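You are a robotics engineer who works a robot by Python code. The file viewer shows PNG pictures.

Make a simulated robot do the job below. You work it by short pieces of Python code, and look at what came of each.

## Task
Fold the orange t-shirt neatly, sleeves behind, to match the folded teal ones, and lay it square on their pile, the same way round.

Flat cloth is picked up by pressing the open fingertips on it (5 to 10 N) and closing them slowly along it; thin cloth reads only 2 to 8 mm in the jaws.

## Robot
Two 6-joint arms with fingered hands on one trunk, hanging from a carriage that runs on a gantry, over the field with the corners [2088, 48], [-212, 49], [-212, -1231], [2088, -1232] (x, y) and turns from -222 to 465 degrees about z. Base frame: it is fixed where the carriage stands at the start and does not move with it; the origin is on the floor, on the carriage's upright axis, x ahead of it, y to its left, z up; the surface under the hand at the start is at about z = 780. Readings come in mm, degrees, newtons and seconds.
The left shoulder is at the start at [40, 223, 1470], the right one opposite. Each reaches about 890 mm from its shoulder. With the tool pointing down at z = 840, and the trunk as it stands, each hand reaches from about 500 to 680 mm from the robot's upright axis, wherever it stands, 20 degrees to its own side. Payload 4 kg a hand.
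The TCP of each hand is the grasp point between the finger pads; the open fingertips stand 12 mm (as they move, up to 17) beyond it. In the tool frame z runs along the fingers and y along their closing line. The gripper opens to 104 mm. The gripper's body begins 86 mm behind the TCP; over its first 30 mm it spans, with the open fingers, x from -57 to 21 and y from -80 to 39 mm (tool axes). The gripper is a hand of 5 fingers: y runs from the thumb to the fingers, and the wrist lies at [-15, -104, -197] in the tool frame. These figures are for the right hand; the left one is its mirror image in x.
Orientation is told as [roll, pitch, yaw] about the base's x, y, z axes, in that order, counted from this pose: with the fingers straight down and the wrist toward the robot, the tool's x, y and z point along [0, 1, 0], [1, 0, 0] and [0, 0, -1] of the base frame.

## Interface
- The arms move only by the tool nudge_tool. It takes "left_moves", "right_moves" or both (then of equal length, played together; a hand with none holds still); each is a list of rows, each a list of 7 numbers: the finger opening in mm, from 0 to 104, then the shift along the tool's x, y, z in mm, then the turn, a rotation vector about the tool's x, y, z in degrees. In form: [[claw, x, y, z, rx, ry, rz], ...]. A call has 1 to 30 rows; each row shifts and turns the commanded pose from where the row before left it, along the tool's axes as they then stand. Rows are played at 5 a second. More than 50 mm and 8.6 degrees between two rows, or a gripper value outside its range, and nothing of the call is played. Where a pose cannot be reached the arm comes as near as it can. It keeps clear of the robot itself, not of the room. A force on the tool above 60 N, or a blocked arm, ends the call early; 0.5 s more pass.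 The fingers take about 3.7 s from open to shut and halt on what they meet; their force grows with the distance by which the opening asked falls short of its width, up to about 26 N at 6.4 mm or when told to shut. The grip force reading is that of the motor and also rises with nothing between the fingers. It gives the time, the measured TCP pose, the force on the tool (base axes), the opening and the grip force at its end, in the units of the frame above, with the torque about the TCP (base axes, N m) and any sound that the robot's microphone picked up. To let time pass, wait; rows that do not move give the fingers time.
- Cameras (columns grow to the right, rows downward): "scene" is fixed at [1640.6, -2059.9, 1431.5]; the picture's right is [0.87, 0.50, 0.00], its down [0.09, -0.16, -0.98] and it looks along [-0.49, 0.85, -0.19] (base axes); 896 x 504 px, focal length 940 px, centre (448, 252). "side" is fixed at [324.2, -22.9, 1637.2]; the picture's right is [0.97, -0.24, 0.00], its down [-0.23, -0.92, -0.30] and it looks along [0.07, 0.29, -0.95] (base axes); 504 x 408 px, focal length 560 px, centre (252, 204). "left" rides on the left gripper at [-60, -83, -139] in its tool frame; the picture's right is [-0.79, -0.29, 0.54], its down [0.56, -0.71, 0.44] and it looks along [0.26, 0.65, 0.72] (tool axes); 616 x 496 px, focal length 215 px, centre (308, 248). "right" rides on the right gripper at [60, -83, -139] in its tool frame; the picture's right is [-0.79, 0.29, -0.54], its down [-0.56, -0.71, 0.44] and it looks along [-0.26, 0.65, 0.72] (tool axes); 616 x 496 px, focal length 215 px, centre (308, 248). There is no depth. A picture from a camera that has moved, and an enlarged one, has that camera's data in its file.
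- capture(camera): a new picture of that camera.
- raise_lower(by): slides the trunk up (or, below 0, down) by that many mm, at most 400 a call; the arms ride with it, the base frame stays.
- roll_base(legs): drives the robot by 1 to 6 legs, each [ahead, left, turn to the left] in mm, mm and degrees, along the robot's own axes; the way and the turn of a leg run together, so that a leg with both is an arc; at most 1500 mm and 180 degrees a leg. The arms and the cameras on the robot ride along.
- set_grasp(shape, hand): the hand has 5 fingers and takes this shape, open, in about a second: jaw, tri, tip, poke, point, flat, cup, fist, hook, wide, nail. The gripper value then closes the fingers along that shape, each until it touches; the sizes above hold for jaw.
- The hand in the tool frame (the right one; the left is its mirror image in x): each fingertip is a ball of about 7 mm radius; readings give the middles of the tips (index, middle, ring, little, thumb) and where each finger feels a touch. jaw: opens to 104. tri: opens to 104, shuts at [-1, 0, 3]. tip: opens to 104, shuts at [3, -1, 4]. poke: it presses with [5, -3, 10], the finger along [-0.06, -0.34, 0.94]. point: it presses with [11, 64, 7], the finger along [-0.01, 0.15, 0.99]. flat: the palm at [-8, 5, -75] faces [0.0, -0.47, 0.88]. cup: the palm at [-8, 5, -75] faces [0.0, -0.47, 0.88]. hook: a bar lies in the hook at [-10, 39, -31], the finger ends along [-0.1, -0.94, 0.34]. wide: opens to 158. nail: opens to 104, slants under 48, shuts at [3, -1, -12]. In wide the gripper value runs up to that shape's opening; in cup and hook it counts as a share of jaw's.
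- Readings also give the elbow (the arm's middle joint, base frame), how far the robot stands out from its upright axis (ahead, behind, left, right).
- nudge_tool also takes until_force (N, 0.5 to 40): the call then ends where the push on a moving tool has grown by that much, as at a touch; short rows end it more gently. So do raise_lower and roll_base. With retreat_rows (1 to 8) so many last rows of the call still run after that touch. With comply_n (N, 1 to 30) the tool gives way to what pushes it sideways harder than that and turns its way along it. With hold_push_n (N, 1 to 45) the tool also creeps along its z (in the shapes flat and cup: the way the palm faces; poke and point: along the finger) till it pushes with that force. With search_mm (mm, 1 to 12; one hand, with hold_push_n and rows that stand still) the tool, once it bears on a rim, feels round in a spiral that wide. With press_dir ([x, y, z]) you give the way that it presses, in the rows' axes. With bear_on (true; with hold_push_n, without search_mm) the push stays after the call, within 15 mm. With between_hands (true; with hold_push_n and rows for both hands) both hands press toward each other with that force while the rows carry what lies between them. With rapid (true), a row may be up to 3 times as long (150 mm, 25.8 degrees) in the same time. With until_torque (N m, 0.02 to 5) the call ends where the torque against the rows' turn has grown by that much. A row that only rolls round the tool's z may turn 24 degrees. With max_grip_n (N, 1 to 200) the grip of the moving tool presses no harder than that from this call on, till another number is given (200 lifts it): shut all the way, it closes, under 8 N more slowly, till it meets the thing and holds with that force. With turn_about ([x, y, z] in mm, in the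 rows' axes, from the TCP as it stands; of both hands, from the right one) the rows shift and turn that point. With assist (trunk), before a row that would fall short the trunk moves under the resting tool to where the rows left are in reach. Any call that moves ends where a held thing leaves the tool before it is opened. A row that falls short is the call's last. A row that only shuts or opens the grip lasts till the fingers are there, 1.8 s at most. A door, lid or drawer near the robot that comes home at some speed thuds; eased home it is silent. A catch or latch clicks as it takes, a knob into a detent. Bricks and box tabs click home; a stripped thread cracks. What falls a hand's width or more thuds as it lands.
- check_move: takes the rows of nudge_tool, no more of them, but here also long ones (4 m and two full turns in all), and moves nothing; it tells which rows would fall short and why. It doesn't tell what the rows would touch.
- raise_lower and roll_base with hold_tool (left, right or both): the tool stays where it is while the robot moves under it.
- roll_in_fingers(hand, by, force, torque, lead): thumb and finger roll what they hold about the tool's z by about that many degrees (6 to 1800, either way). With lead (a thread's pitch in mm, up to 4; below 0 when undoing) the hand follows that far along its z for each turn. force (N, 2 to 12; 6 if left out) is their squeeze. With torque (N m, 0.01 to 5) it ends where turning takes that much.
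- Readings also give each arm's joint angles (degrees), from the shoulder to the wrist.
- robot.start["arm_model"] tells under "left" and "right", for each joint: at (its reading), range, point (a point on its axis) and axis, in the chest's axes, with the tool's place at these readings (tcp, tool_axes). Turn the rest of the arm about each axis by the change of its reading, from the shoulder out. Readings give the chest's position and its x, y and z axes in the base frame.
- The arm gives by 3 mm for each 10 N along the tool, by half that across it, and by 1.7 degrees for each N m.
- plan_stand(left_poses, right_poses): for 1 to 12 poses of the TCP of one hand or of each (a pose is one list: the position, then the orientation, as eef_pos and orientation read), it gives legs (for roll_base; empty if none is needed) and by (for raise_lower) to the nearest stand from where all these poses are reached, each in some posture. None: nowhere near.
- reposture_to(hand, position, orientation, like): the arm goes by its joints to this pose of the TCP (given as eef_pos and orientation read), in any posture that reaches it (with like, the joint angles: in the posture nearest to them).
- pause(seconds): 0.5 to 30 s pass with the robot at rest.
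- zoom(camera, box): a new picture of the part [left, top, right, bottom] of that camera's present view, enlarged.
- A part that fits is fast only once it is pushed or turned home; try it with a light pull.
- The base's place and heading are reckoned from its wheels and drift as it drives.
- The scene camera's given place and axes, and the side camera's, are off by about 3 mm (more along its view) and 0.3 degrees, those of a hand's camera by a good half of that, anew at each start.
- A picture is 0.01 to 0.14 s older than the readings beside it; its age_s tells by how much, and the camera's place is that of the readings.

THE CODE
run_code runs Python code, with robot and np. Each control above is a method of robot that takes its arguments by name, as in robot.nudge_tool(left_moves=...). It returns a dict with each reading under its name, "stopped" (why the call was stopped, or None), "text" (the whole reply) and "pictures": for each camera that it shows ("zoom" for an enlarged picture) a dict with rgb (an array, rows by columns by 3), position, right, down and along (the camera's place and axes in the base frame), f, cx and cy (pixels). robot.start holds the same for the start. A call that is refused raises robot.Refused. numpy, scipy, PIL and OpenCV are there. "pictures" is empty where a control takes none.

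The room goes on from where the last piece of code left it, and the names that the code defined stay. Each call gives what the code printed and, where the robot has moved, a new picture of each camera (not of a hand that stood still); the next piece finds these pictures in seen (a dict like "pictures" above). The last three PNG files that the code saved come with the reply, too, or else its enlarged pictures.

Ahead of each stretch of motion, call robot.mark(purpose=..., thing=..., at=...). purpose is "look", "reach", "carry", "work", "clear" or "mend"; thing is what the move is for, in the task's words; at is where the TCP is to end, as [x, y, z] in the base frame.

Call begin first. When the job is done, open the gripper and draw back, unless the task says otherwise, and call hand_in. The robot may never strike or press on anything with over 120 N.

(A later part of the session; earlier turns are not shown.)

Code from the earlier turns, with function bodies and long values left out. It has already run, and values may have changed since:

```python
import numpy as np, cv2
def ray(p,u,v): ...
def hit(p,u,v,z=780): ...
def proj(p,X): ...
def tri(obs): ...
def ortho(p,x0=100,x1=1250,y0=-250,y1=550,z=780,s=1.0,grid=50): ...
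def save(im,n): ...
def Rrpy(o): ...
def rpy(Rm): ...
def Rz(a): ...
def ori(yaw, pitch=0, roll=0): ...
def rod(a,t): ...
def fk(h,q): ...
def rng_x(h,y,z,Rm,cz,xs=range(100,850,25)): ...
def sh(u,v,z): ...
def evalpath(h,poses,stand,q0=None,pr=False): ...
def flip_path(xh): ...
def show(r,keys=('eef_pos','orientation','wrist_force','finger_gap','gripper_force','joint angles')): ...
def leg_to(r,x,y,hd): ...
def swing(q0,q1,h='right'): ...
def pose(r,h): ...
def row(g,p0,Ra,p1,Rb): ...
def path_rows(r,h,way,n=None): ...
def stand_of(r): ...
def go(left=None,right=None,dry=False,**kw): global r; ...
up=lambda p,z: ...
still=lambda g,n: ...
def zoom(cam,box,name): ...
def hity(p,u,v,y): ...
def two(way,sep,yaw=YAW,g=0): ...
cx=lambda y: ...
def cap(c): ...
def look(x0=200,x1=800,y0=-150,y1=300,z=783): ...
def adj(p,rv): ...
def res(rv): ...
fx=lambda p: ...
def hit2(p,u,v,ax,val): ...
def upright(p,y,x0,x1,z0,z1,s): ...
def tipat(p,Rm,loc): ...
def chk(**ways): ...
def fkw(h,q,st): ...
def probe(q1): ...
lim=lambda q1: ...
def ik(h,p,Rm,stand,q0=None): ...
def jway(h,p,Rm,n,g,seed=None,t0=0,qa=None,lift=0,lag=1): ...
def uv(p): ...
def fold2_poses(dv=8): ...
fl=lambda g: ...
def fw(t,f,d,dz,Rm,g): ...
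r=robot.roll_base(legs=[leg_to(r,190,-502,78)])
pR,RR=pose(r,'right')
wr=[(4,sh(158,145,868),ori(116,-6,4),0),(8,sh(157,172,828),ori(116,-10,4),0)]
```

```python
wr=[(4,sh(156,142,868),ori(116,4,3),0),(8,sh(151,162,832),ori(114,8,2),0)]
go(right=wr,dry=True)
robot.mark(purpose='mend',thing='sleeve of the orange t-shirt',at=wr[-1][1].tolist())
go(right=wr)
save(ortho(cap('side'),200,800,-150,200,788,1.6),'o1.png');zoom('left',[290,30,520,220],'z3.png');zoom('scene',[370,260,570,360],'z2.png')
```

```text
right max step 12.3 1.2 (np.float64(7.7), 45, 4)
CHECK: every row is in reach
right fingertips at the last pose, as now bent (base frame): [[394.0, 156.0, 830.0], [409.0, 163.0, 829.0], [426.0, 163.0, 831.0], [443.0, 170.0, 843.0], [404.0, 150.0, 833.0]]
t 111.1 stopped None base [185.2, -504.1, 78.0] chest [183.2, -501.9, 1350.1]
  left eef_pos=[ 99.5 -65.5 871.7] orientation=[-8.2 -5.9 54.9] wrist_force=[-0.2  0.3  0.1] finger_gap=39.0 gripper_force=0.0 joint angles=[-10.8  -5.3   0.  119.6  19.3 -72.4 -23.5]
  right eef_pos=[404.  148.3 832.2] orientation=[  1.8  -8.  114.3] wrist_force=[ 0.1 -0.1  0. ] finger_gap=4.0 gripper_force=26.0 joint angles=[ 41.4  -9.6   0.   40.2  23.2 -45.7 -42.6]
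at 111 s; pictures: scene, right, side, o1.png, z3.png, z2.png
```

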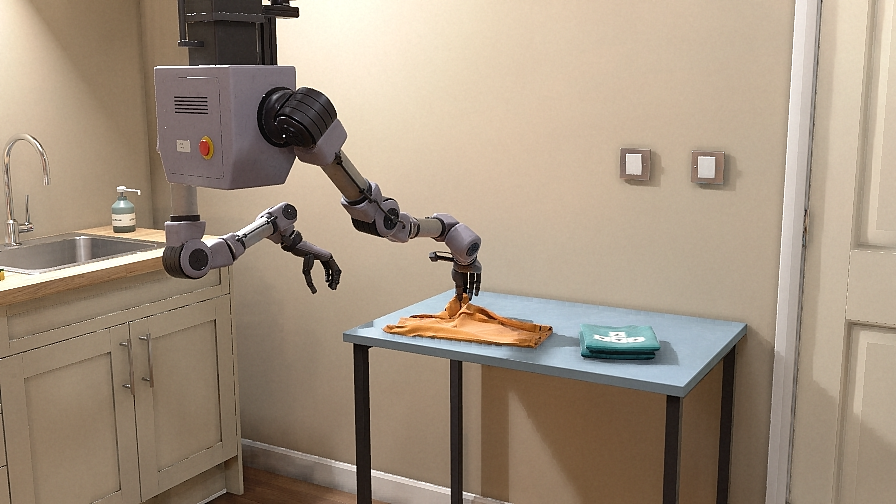

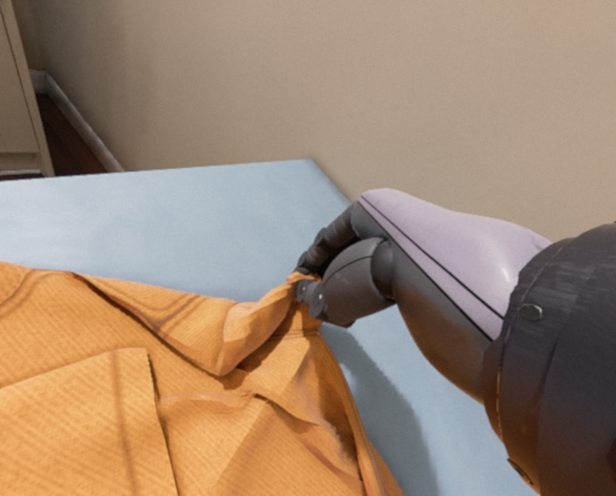

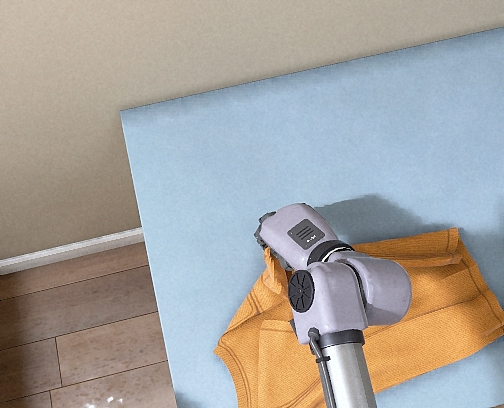

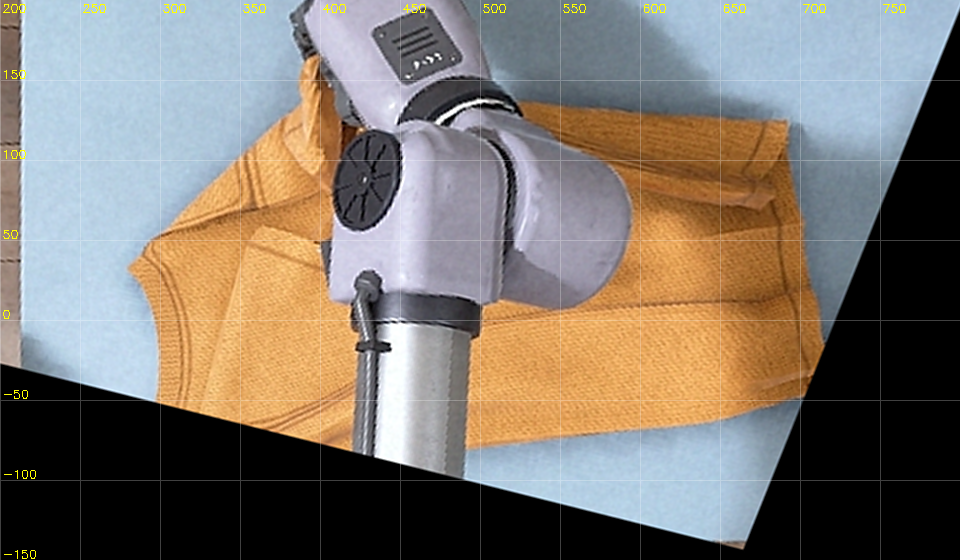

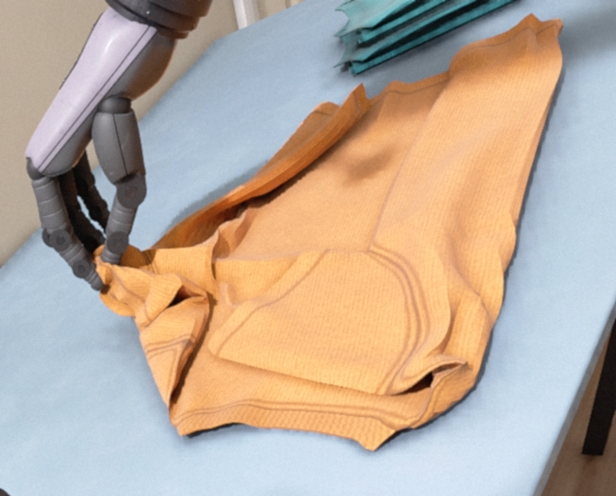

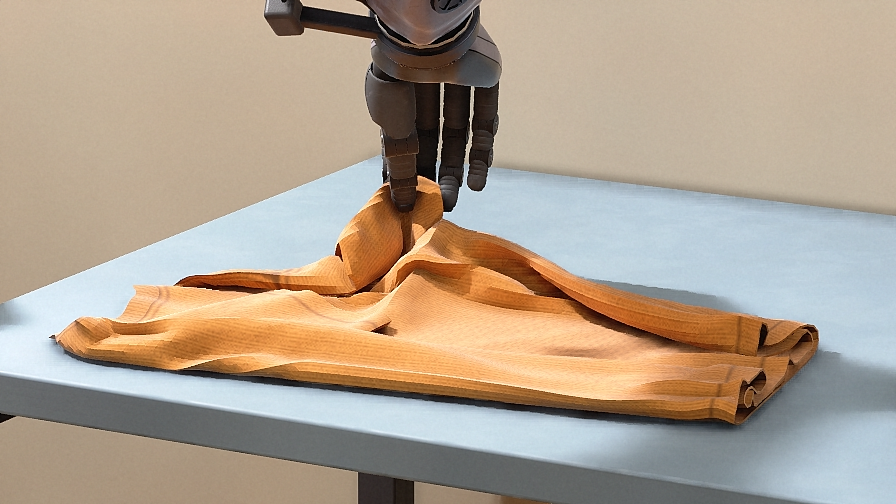

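```python
robot.mark(purpose='mend',thing='sleeve of the orange t-shirt',at=sh(152,200,805).tolist())
r=robot.raise_lower(by=-22);show(r)
pR,RR=pose(r,'right');Rn=ori(110,9,2)
pe=sh(152,196,805)
wr=[(6,pe,Rn,0),(8,pe,Rn,12),(12,pe+[0,0,3],Rn,36),(17,pe+[25,-5,75],ori(112,10,4),40)]
go(right=wr,dry=True);go(right=wr)
save(ortho(cap('side'),200,800,-150,300,788,1.6),'o1.png');zoom('left',[290,30,520,220],'z3.png');zoom('scene',[370,260,570,360],'z2.png')
```

```text
t 112.2 stopped None base [185.2, -504.0, 78.0] chest [183.2, -501.9, 1328.2]
  left eef_pos=[ 99.3 -65.4 849.7] orientation=[-8.2 -6.  54.9] wrist_force=[-0.5  0.  -0.2] finger_gap=39.0 gripper_force=0.0 joint angles=[-10.8  -5.3   0.  119.6  19.4 -72.4 -23.4]
  right eef_pos=[403.9 148.2 810.3] orientation=[  1.8  -8.  114.3] wrist_force=[ 0.2 -0.1  0.1] finger_gap=4.0 gripper_force=26.2 joint angles=[ 41.3  -9.6   0.   40.4  23.1 -45.8 -42.6]
right max step 22.7 0.7 (np.float64(-7.5), 29, 16)
CHECK: right hand would fall short: row 3, 4 (row 3: the arm is stretched; short by 3.0 mm and 0.0 degrees; another posture of the arm reaches the last pose; with assist the robot looks for a place from which the rows are in reach)
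right fingertips at the last pose, as now bent (base frame): [[415.0, 185.0, 878.0], [429.0, 192.0, 877.0], [447.0, 191.0, 878.0], [465.0, 197.0, 889.0], [424.0, 179.0, 881.0]]
CHECK: right hand would fall short: row 3, 4 (row 3: the arm is stretched; short by 3.0 mm and 0.0 degrees; another posture of the arm reaches the last pose; with assist the robot looks for a place from which the rows are in reach)
right fingertips at the last pose, as now bent (base frame): [[415.0, 185.0, 878.0], [429.0, 192.0, 877.0], [447.0, 191.0, 878.0], [465.0, 197.0, 889.0], [424.0, 179.0, 881.0]]
at 112 s; pictures: scene, right, left, side, o1.png, z3.png, z2.png
```

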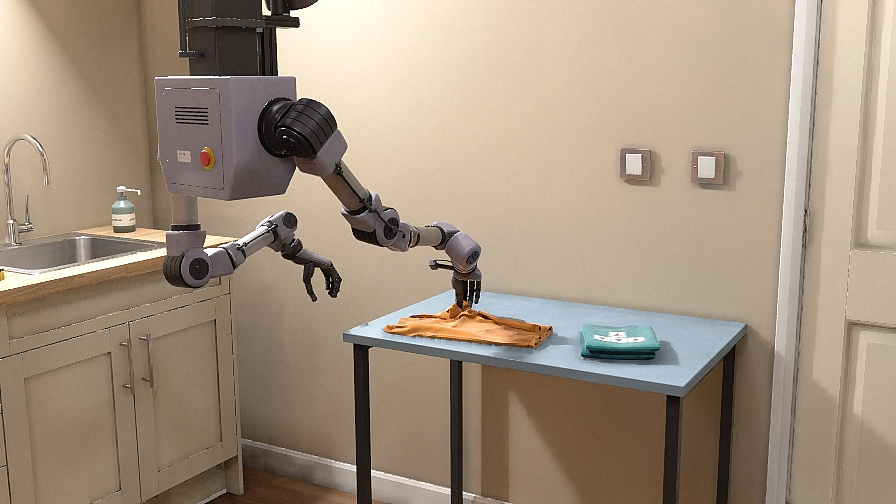

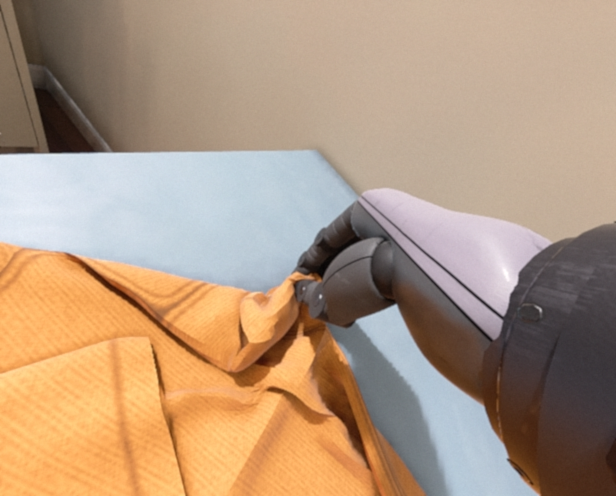

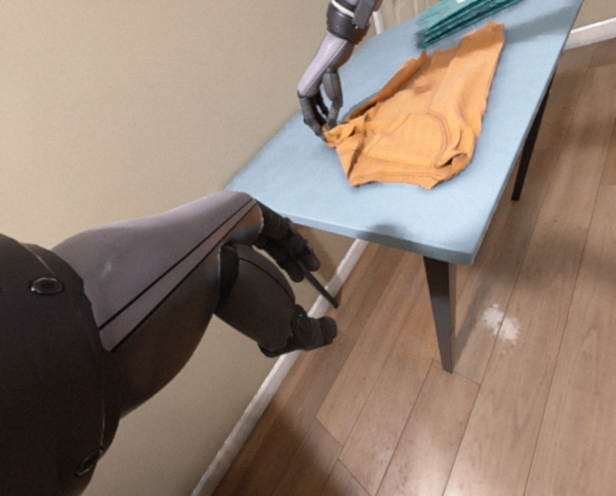

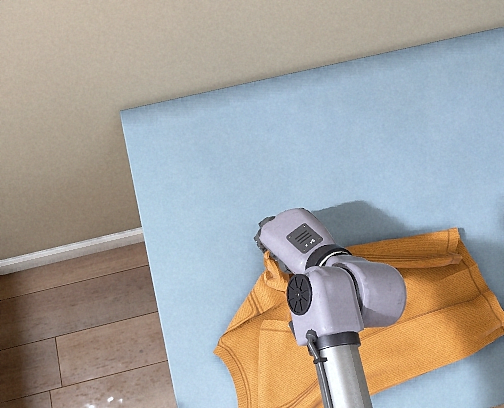

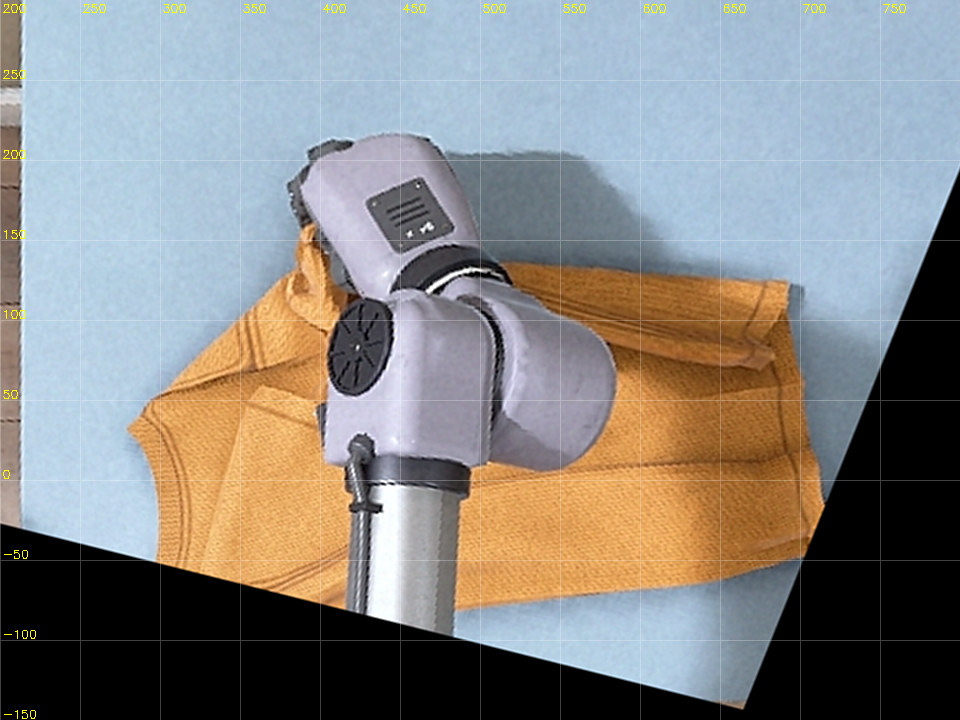

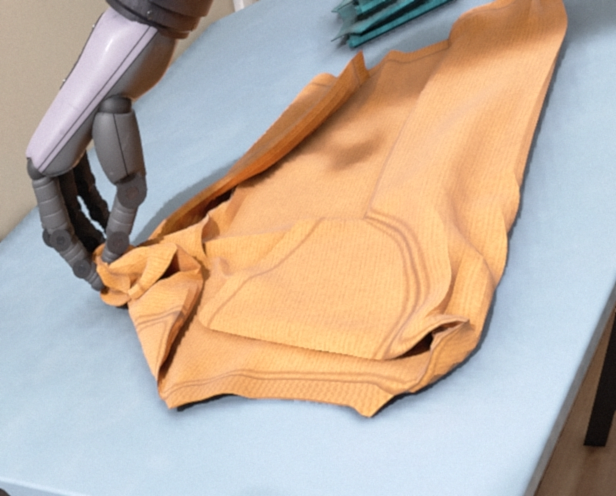

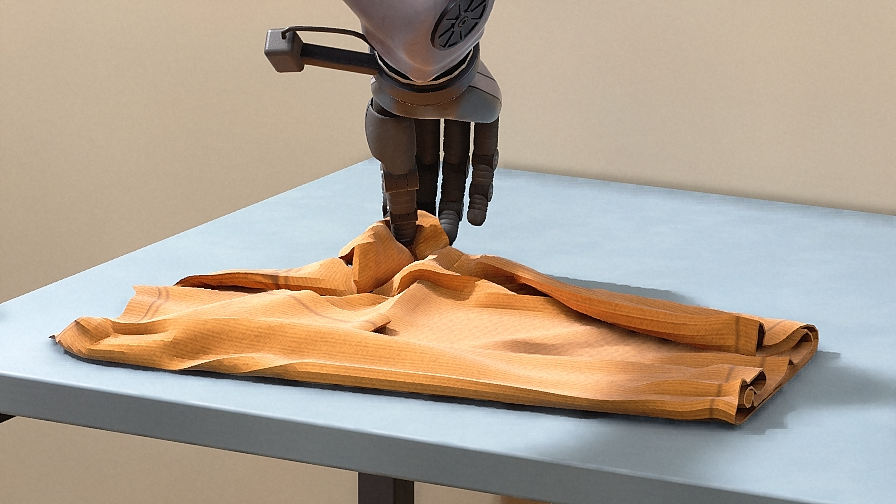

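```python
robot.mark(purpose='mend',thing='sleeve of the orange t-shirt',at=sh(152,202,810).tolist())
r=robot.roll_base(legs=[[38,15,0]]);show(r)
pR,RR=pose(r,'right')
wr=[(2,pR+[0,0,-2],RR,12),(6,pR+[0,0,2],RR,36),(10,pR+[5,-2,50],ori(113,10,3),40),(14,pR+[95,-70,95],ori(110,10,5),40)]
go(right=wr,dry=True);go(right=wr)
save(ortho(cap('side'),200,800,-150,300,788,1.6),'o1.png');zoom('left',[290,30,520,220],'z3.png');zoom('scene',[400,280,520,350],'z2.png')
```

```text
t 113.4 stopped None base [174.1, -458.9, 78.3] chest [176.4, -460.7, 1328.2]
  left eef_pos=[ 92.4 -24.2 849.6] orientation=[-8.1 -6.  54.9] wrist_force=[-0.7  0.7  0. ] finger_gap=39.0 gripper_force=0.1 joint angles=[-10.9  -5.3   0.  119.5  19.4 -72.4 -23.5]
  right eef_pos=[397.2 189.6 810.5] orientation=[  1.8  -8.  114.3] wrist_force=[-0.1  0.2  0. ] finger_gap=4.0 gripper_force=26.0 joint angles=[ 41.3  -9.6   0.   40.4  23.1 -45.7 -42.6]
right max step 42.0 0.8 (np.float64(8.2), 45, 7)
CHECK: every row is in reach
right fingertips at the last pose, as now bent (base frame): [[483.0, 127.0, 903.0], [497.0, 133.0, 902.0], [515.0, 132.0, 903.0], [533.0, 138.0, 914.0], [492.0, 121.0, 906.0]]
t 117.6 stopped None base [174.1, -458.8, 78.3] chest [176.2, -460.7, 1328.2]
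  left eef_pos=[ 92.2 -24.2 849.6] orientation=[-8.1 -5.9 54.9] wrist_force=[-0.5  0.2  0.1] finger_gap=39.0 gripper_force=0.1 joint angles=[-10.9  -5.3   0.  119.5  19.4 -72.4 -23.4]
  right eef_pos=[492.2 118.7 905.2] orientation=[  4.8 -10.2 109.9] wrist_force=[-0.3 -0.1  0.1] finger_gap=40.5 gripper_force=0.0 joint angles=[ 26.5   1.5   0.   82.7  29.6 -70.6 -30.8]
at 118 s; pictures: scene, right, left, side, o1.png, z3.png, z2.png
```

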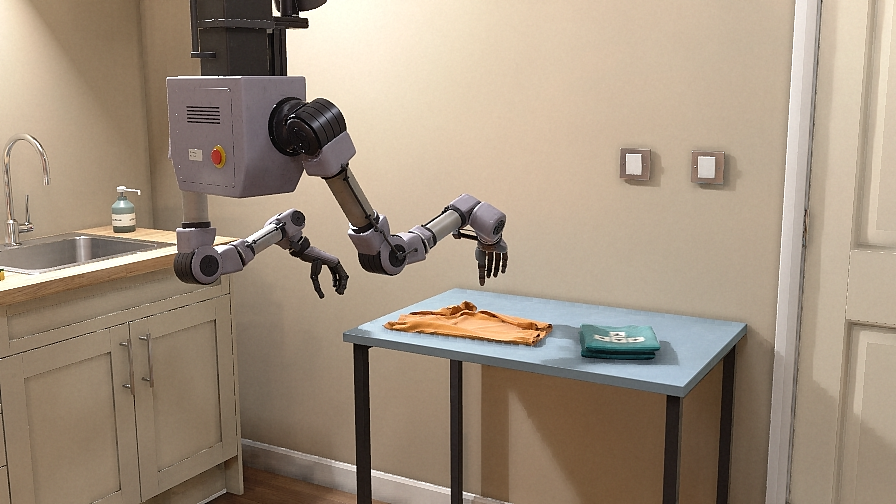

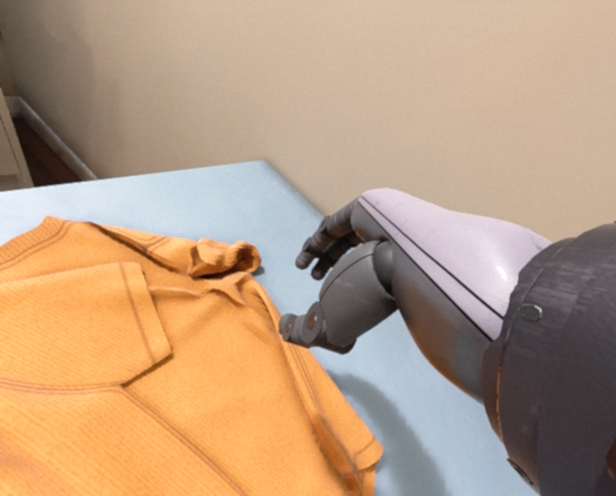

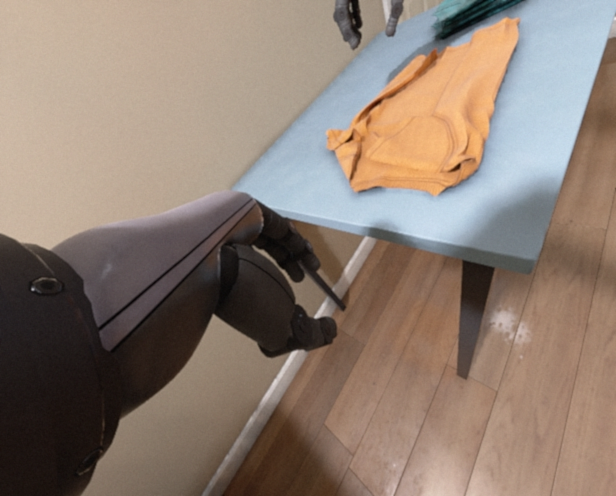

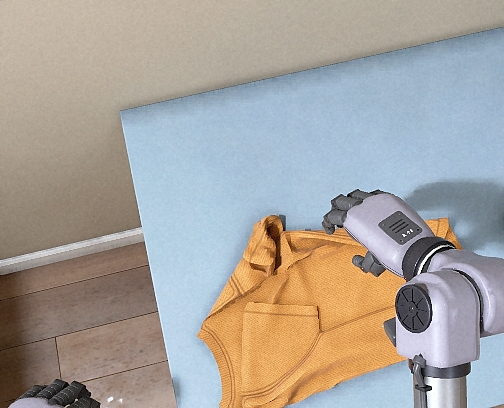

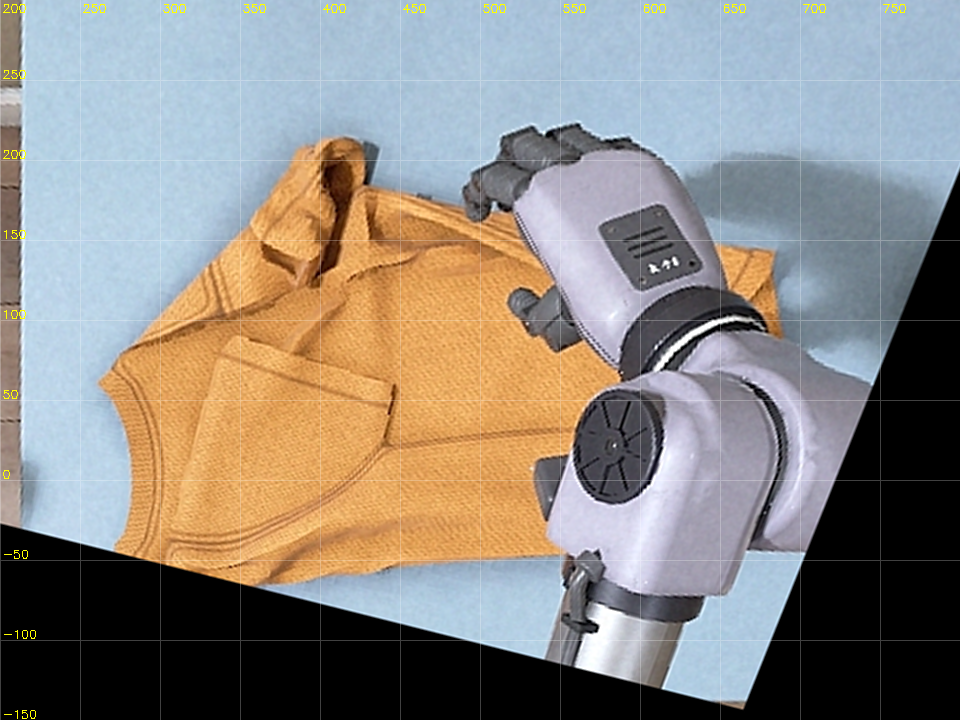

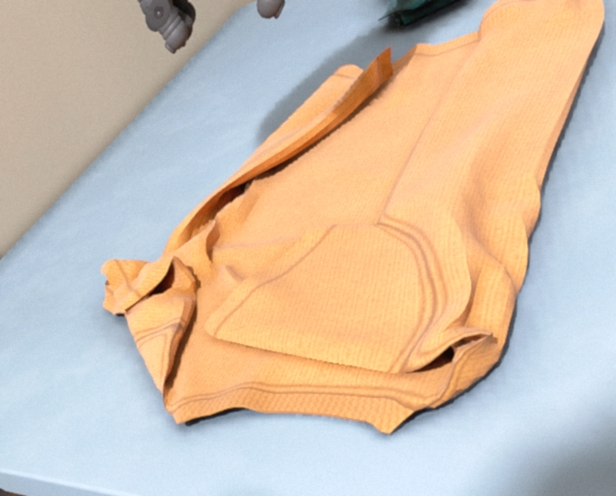

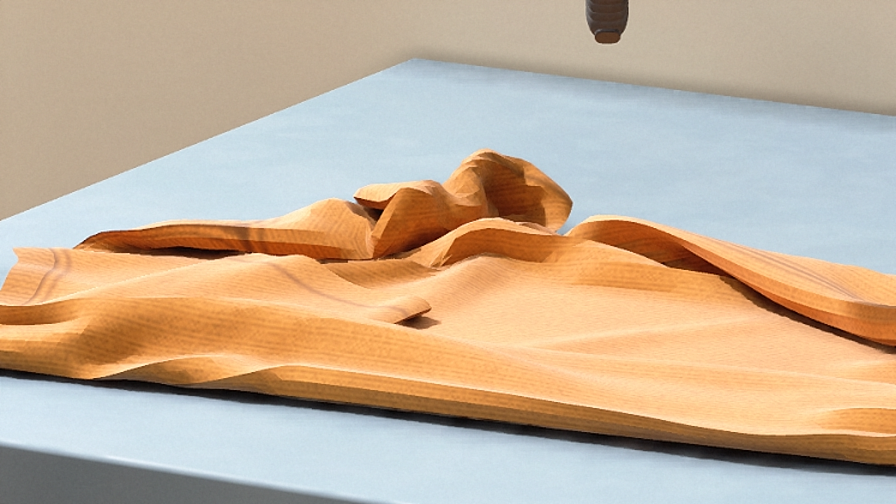

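```python
zB=zoom('side',[215,200,315,310],'z1.png');zC=zoom('right',[140,205,280,325],'z2.png');zE=zoom('left',[315,100,395,180],'z3.png');zA=robot.zoom(camera='scene',box=[430,292,490,326])['pictures']['zoom']
```

```text
at 118 s; pictures: z1.png, z2.png, z3.png
```

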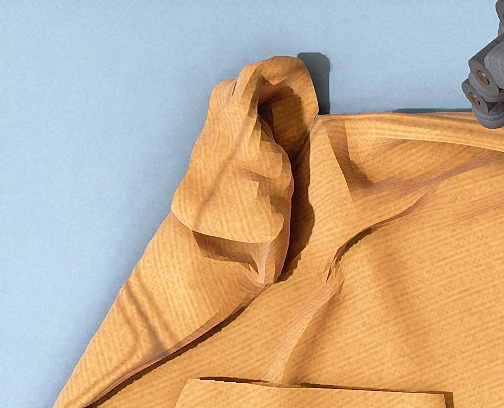

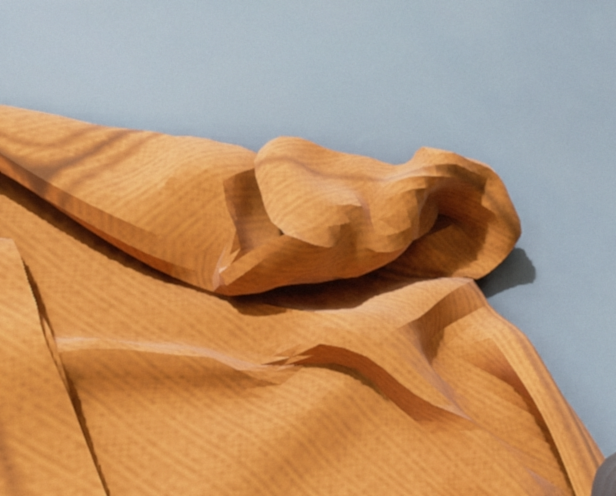

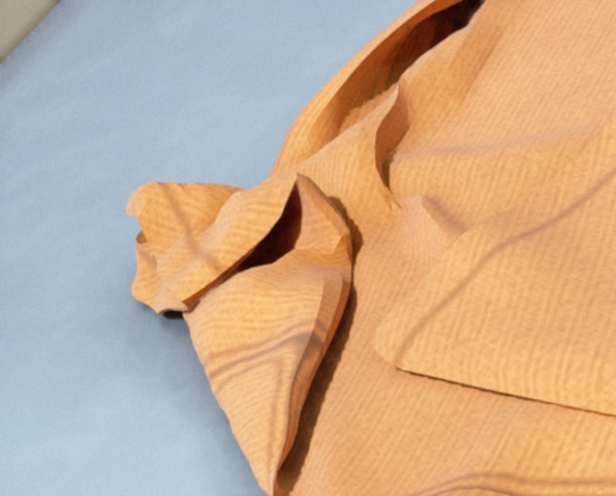

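```python
save(zA['rgb'],'z1.png')
F={'top corner':[(zB,172,208),(zE,165,312)],'top corner b':[(zB,172,208),(zC,257,160)],'bend top':[(zB,280,232),(zE,298,175)],'bend top b':[(zB,280,232),(zC,330,245)],
   'bend low':[(zB,272,284),(zC,222,292)],'cuff hump':[(zB,250,66),(zC,424,149)],'cuff hump b':[(zB,250,66),(zE,132,195)],'cuff lobe':[(zB,215,85),(zE,138,238)],'armpit':[(zB,318,116),(zC,474,280)]}
for k,o in F.items():
    X,e=tri(o);print(k,X.round(1),e)
save(ortho(cap('left'),240,760,-100,240,786,2,20),'o2.png')
```

```text
top corner [355.2 160.7 796.8] [array([-3.4, -2.5]), array([ 5.6, -2.1])]
top corner b [355.2 159.1 788.6] [array([-2.2,  5.5]), array([ 8.8, -0.1])]
bend top [396.5 135.5 809.4] [array([2.1, 1.7]), array([-3.6,  1.2])]
bend top b [397.6 138.1 810.9] [array([ 3.1, -5.7]), array([-10.2,  -0.4])]
bend low [388.4 119.2 791.3] [array([-0.5,  1.3]), array([ 2.4, -0.3])]
cuff hump [393.2 198.4 811.3] [array([-14.4,  23. ]), array([35.1,  3.1])]
cuff hump b [402.7 206.3 807.8] [array([3.1, 2.1]), array([-4.4,  1.6])]
cuff lobe [389.1 201.7 800.1] [array([8.7, 6.1]), array([-12.9,   4.5])]
armpit [426.  185.  786.7] [array([-0.1,  0.1]), array([0.2, 0. ])]
at 118 s; pictures: z1.png, o2.png
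```

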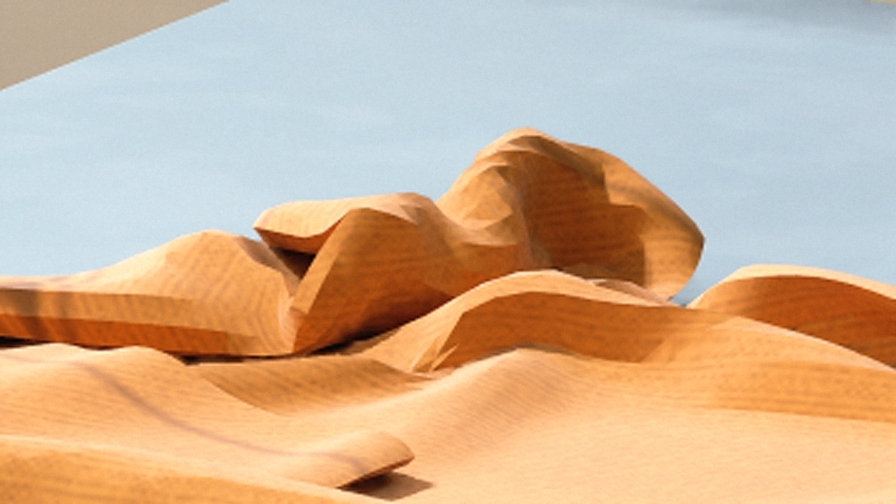

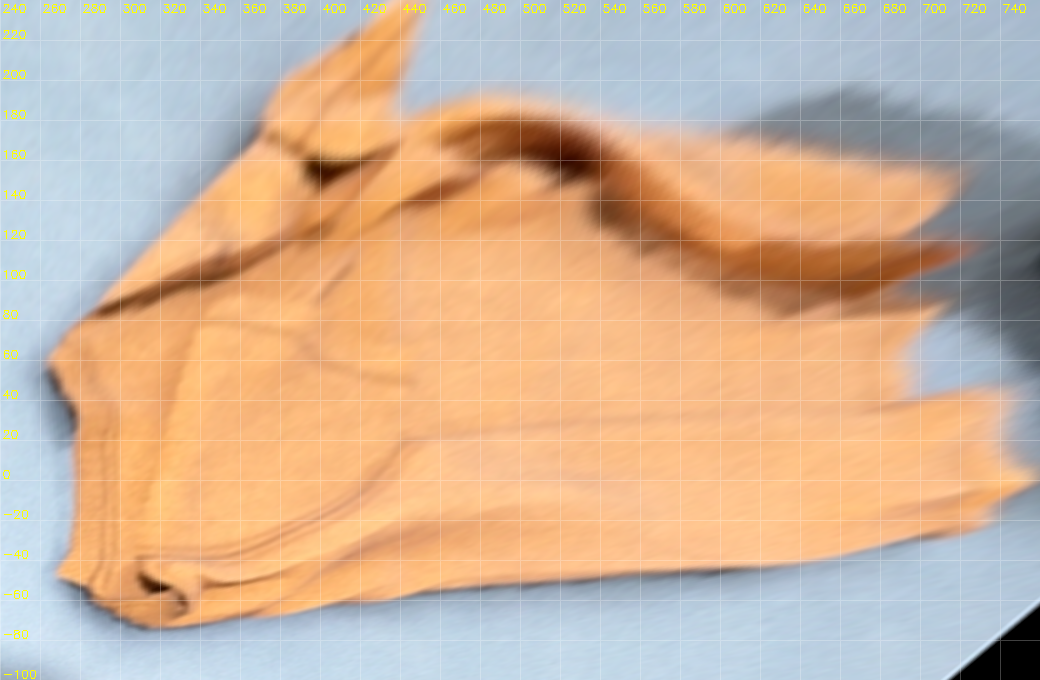

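```python
LP=[((368,166,801),ori(-39,30,0)),((368,268,812),ori(-80,22,0)),((374,190,900),ori(-80,15,-4)),((378,100,925),ori(-76,10,-8)),((384,10,895),ori(-72,4,-10)),((388,-42,815),ori(-70,0,-10))]
LP=[(np.array(p,float),Rm) for p,Rm in LP]
RP=[(np.array([400,5,795.]),ori(70,8,10))]
out=[]
for hd in (-15,-5,5,15):
  for x in (-205,-160,-110):
    for y in (40,-10,-60,-110,-160):
      for cz in (1328,):
        s_=(x,y,hd,cz);a=evalpath('left',LP,s_,np.array([15,5,80,30,-60,-45.]));b_=evalpath('right',RP,s_,np.array([25,-8,60,30,-70,-60.]))
        out.append((min(a[0],b_[0]),a,b_[0],s_))
for o in sorted(out,key=lambda o:-o[0])[:10]:print(o)
```

```text
(np.float64(0.3), (np.float64(0.3), 40, 46), np.float64(1.9), (-160, -10, -5, 1328))
(np.float64(-2.2), (np.float64(4.8), 39, 51), np.float64(-2.2), (-160, -60, -5, 1328))
(np.float64(-3.5), (np.float64(-3.5), 50, 45), np.float64(6.0), (-160, -10, 5, 1328))
(np.float64(-3.7), (np.float64(-3.7), 42, 42), np.float64(5.4), (-160, 40, -5, 1328))
(np.float64(-5.4), (np.float64(-5.4), 50, 63), np.float64(1.8), (-160, -60, 5, 1328))
(np.float64(-5.9), (np.float64(-4.1), 28, 45), np.float64(-5.9), (-110, 40, -15, 1328))
(np.float64(-6.8), (np.float64(-6.8), 38, 44), np.float64(-5.9), (-110, -10, -5, 1328))
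(np.float64(-7.9), (np.float64(-7.9), 49, 45), np.float64(-5.1), (-110, -60, 5, 1328))
(np.float64(-8.2), (np.float64(-8.2), 41, 40), np.float64(-1.1), (-110, 40, -5, 1328))
(np.float64(-8.7), (np.float64(-2.5), 48, 55), np.float64(-8.7), (-110, -110, 5, 1328))
at 118 s; pictures: none, as the robot has not moved
```

```python
RP=[(np.array([400,-5,795.]),ori(75,8,13))]
for s_ in ((-165,-30,-3,1328),(-170,-25,-3,1328),(-160,-35,-3,1328)):
    print(s_,evalpath('left',LP,s_,np.array([15,5,80,30,-60,-45.])),evalpath('right',RP,s_,np.array([25,-8,60,30,-70,-60.])))
evalpath('left',LP,(-165,-30,-3,1328),np.array([15,5,80,30,-60,-45.]),pr=True)
robot.mark(purpose='mend',thing='sleeve of the orange t-shirt',at=[368,166,801])
r=robot.roll_base(legs=[leg_to(r,-165,-30,-3)]);show(r)
print([l for l in r['text'].split('\n') if 'cut' in l or 'stands' in l])
```

```text
(-165, -30, -3, 1328) (np.float64(1.2), 42, 47) (np.float64(-7.9), 65, 43)
(-170, -25, -3, 1328) (np.float64(1.2), 42, 46) (np.float64(-10.3), 65, 43)
(-160, -35, -3, 1328) (np.float64(1.1), 42, 47) (np.float64(-5.6), 65, 43)
[368. 166. 801.] [ -1.  14.  92.  67. -42. -60.] 0.0 25 elbow [-82. 270. 993.]
[368. 268. 812.] [ 29.  26.  51.  81. -89. -97.] 0.0 26 elbow [  73.  330. 1072.]
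[374. 190. 900.] [ 25.  19.  81.  70. -96. -68.] 0.0 19 elbow [  58.  296. 1047.]
[378. 100. 925.] [  27.    5.   88.   53. -101.  -56.] 0.0 14 elbow [  72.  213. 1037.]
[384.  10. 895.] [ 29. -10.  79.  32. -97. -54.] 0.0 6 elbow [  76.  122. 1048.]
[388. -42. 815.] [ 32. -15.  58.  24. -80. -58.] 0.0 1 elbow [  85.   89. 1064.]
t 121.4 stopped None base [-163.8, -37.8, -1.9] chest [-164.9, -36.1, 1328.2]
  left eef_pos=[250.6 121.5 849.4] orientation=[ -8.2  -5.9 -25.2] wrist_force=[-0.3  0.6 -0.2] finger_gap=39.0 gripper_force=0.1 joint angles=[-10.8  -5.3   0.  119.5  19.3 -72.4 -23.5]
  right eef_pos=[ 460.8 -247.5  905.2] orientation=[  4.8 -10.1  29.8] wrist_force=[0.1 0.  0. ] finger_gap=40.5 gripper_force=0.0 joint angles=[ 26.6   1.5   0.   82.6  29.4 -70.6 -30.8]
['stands out: [700.0, 90.0, 310.0, 340.0]', 'cut short: leg 1']
at 121 s; pictures: scene, right, left, side
```

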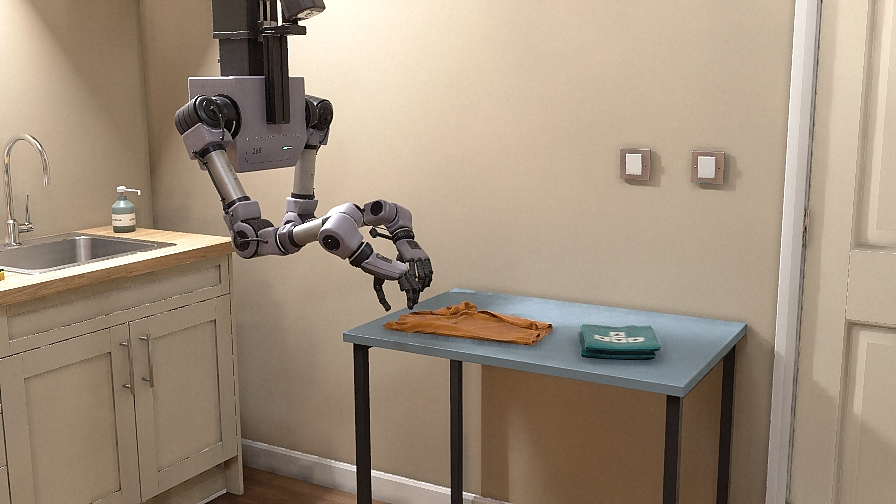

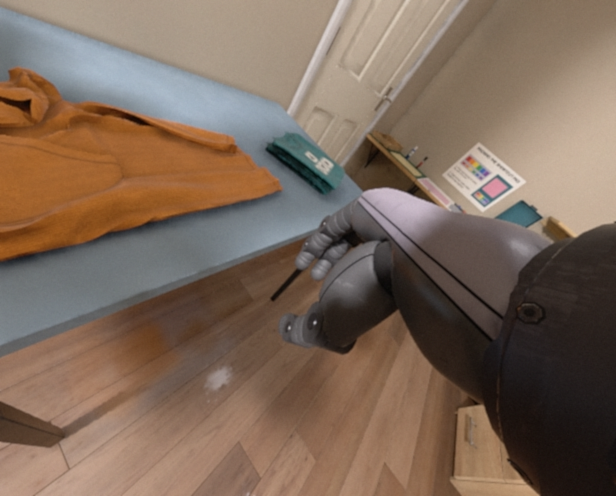

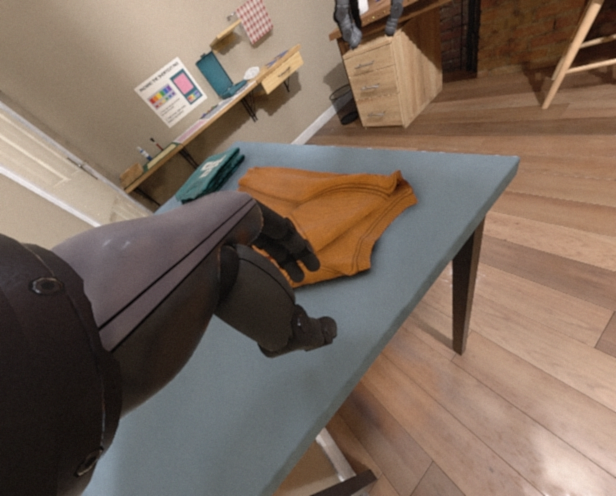

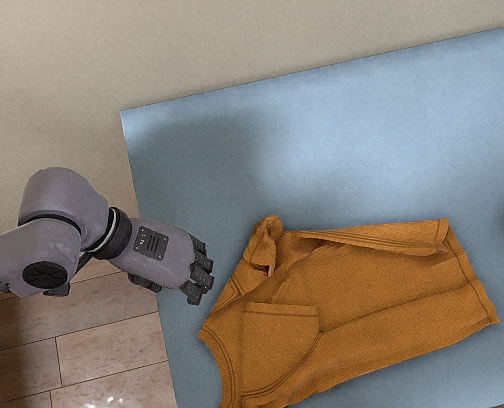

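```python
def bright(im,k=1.5): return np.clip(im.astype(float)*k,0,255).astype(np.uint8)
save(bright(ortho(seen['side'],200,800,-150,300,786,1.6)),'o1.png')
a=ortho(seen['left'],200,800,-150,300,783,1.0);b_=ortho(seen['right'],200,800,-150,300,783,1.0);save(bright(np.hstack([a,b_])),'o2.png')
st=stand_of(r)
for p in ((370,-10),(390,-10),(370,-25),(350,0)):
    best=[]
    for yw in (50,65,80):
      for pt in (5,12):
        for ro in (4,10,16):
            Rm=ori(yw,pt,ro);ms=[ik('right',[p[0],p[1],z],Rm,st,np.array([25,-8,60,30,-70,-60.])) for z in (793,830)]
            if max(m[1] for m in ms)<1: best.append((round(min(m[2] for m in ms),1),yw,pt,ro))
    print(p,sorted(best,reverse=True)[:4])
```

```text
(370, -10) [(np.float64(0.2), 80, 12, 10), (np.float64(-0.9), 65, 12, 16), (np.float64(-2.0), 80, 5, 10), (np.float64(-2.4), 80, 12, 4)]
(390, -10) [(np.float64(1.1), 65, 12, 16), (np.float64(-0.2), 65, 5, 16), (np.float64(-0.3), 80, 12, 4), (np.float64(-1.8), 65, 12, 10)]
(370, -25) [(np.float64(3.0), 80, 5, 16), (np.float64(1.5), 80, 12, 10), (np.float64(0.5), 65, 12, 16), (np.float64(-0.9), 80, 5, 10)]
(350, 0) [(np.float64(-0.1), 80, 12, 16), (np.float64(-2.2), 80, 5, 16), (np.float64(-2.8), 80, 12, 10), (np.float64(-4.7), 65, 12, 16)]
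at 121 s; pictures: o1.png, o2.png
```

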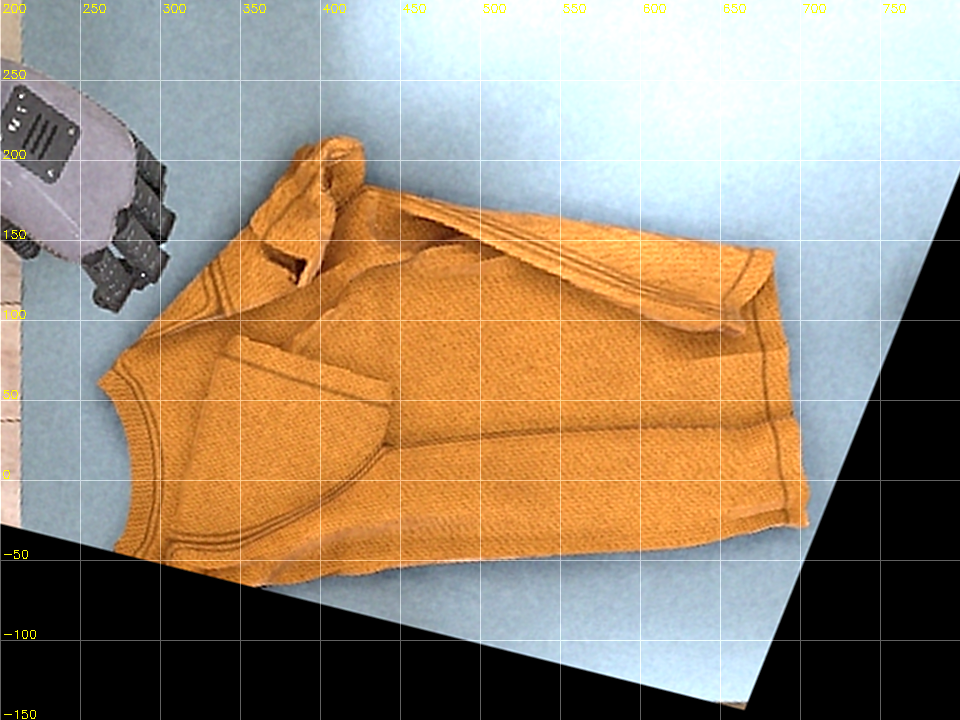

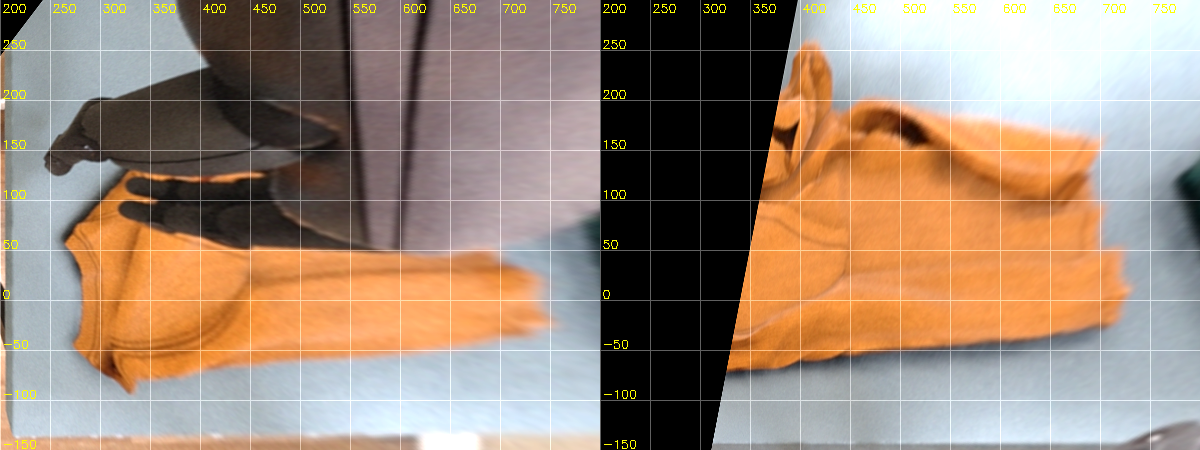

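```python
th=lambda g:(0,-(7+g/2),3)
Rg=ori(-39,30,0);E=np.array([364,171,788.6]);n=np.array([-0.777,0.629,0])
Rp_=ori(80,8,15);pin=np.array([376,-24,812.])
wl=[(7,tipat(E+n*48+[0,0,42],ori(-35,22,-3),th(44)),ori(-35,22,-3),44),(12,tipat(E+n*28+[0,0,8],Rg,th(44)),Rg,44),(15,tipat(E+n*20+[0,0,0.5],Rg,th(44)),Rg,44)]
wr=[(7,np.array([405,-130,880.]),ori(62,10,12),26),(12,pin+[3,-14,22],ori(79,9,15),17),(15,pin,Rp_,16)]
go(left=wl,right=wr,dry=True)
robot.mark(purpose='mend',thing='sleeve of the orange t-shirt',at=wl[-1][1].tolist())
if go(left=wl,right=wr):
    p,_=pose(r,'right')
    go(right=[(10,p+[0,0,-20],Rp_,16)],until_force=4)
def zb(cam,box,name,k=1.4):
    z=robot.zoom(camera=cam,box=box)['pictures']['zoom'];save(bright(z['rgb'],k),name);return z
zA=zb('scene',[415,275,495,330],'z1.png');zb('left',[230,200,400,360],'z2.png');save(bright(ortho(cap('side'),250,500,50,280,795,4,20)),'o1.png')
```

```text
left max step 25.3 2.7 (np.float64(10.9), 43, 5)
right max step 24.7 4.9 (np.float64(4.8), 74, 8)
CHECK: every row is in reach
left fingertips at the last pose, as now bent (base frame): [[382.0, 147.0, 816.0], [393.0, 161.0, 816.0], [403.0, 176.0, 820.0], [411.0, 196.0, 830.0], [349.0, 183.0, 790.0]]
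right fingertips at the last pose, as now bent (base frame): [[372.0, 4.0, 814.0], [389.0, 2.0, 809.0], [407.0, -1.0, 808.0], [431.0, -5.0, 815.0], [371.0, -51.0, 805.0]]
t 124.9 stopped None base [-163.8, -37.8, -1.9] chest [-164.7, -35.9, 1328.2]
  left eef_pos=[366.8 169.2 807.2] orientation=[  0.1 -30.  -39.2] wrist_force=[0.4 1.4 2.1] finger_gap=43.2 gripper_force=0.1 joint angles=[  0.1  14.    0.   91.9  66.9 -43.6 -60. ]
  right eef_pos=[376.5 -23.2 812.5] orientation=[15.  -8.1 79.9] wrist_force=[0.4 0.4 0.7] finger_gap=14.8 gripper_force=0.0 joint angles=[ 45.  -14.9   0.   33.3  37.5 -79.6 -74.4]
CHECK: right hand would fall short: row 10 (row 10: the arm is stretched; short by 4.0 mm and 0.0 degrees; the last pose is in reach with the trunk moved by -100.0 mm; with assist the robot looks for a place from which the rows are in reach)
right fingertips at the last pose, as now bent (base frame): [[371.0, -8.0, 792.0], [387.0, -10.0, 788.0], [405.0, -12.0, 787.0], [427.0, -16.0, 794.0], [373.0, -38.0, 787.0]]
at 125 s; pictures: scene, right, left, side, z1.png, z2.png, o1.png
```

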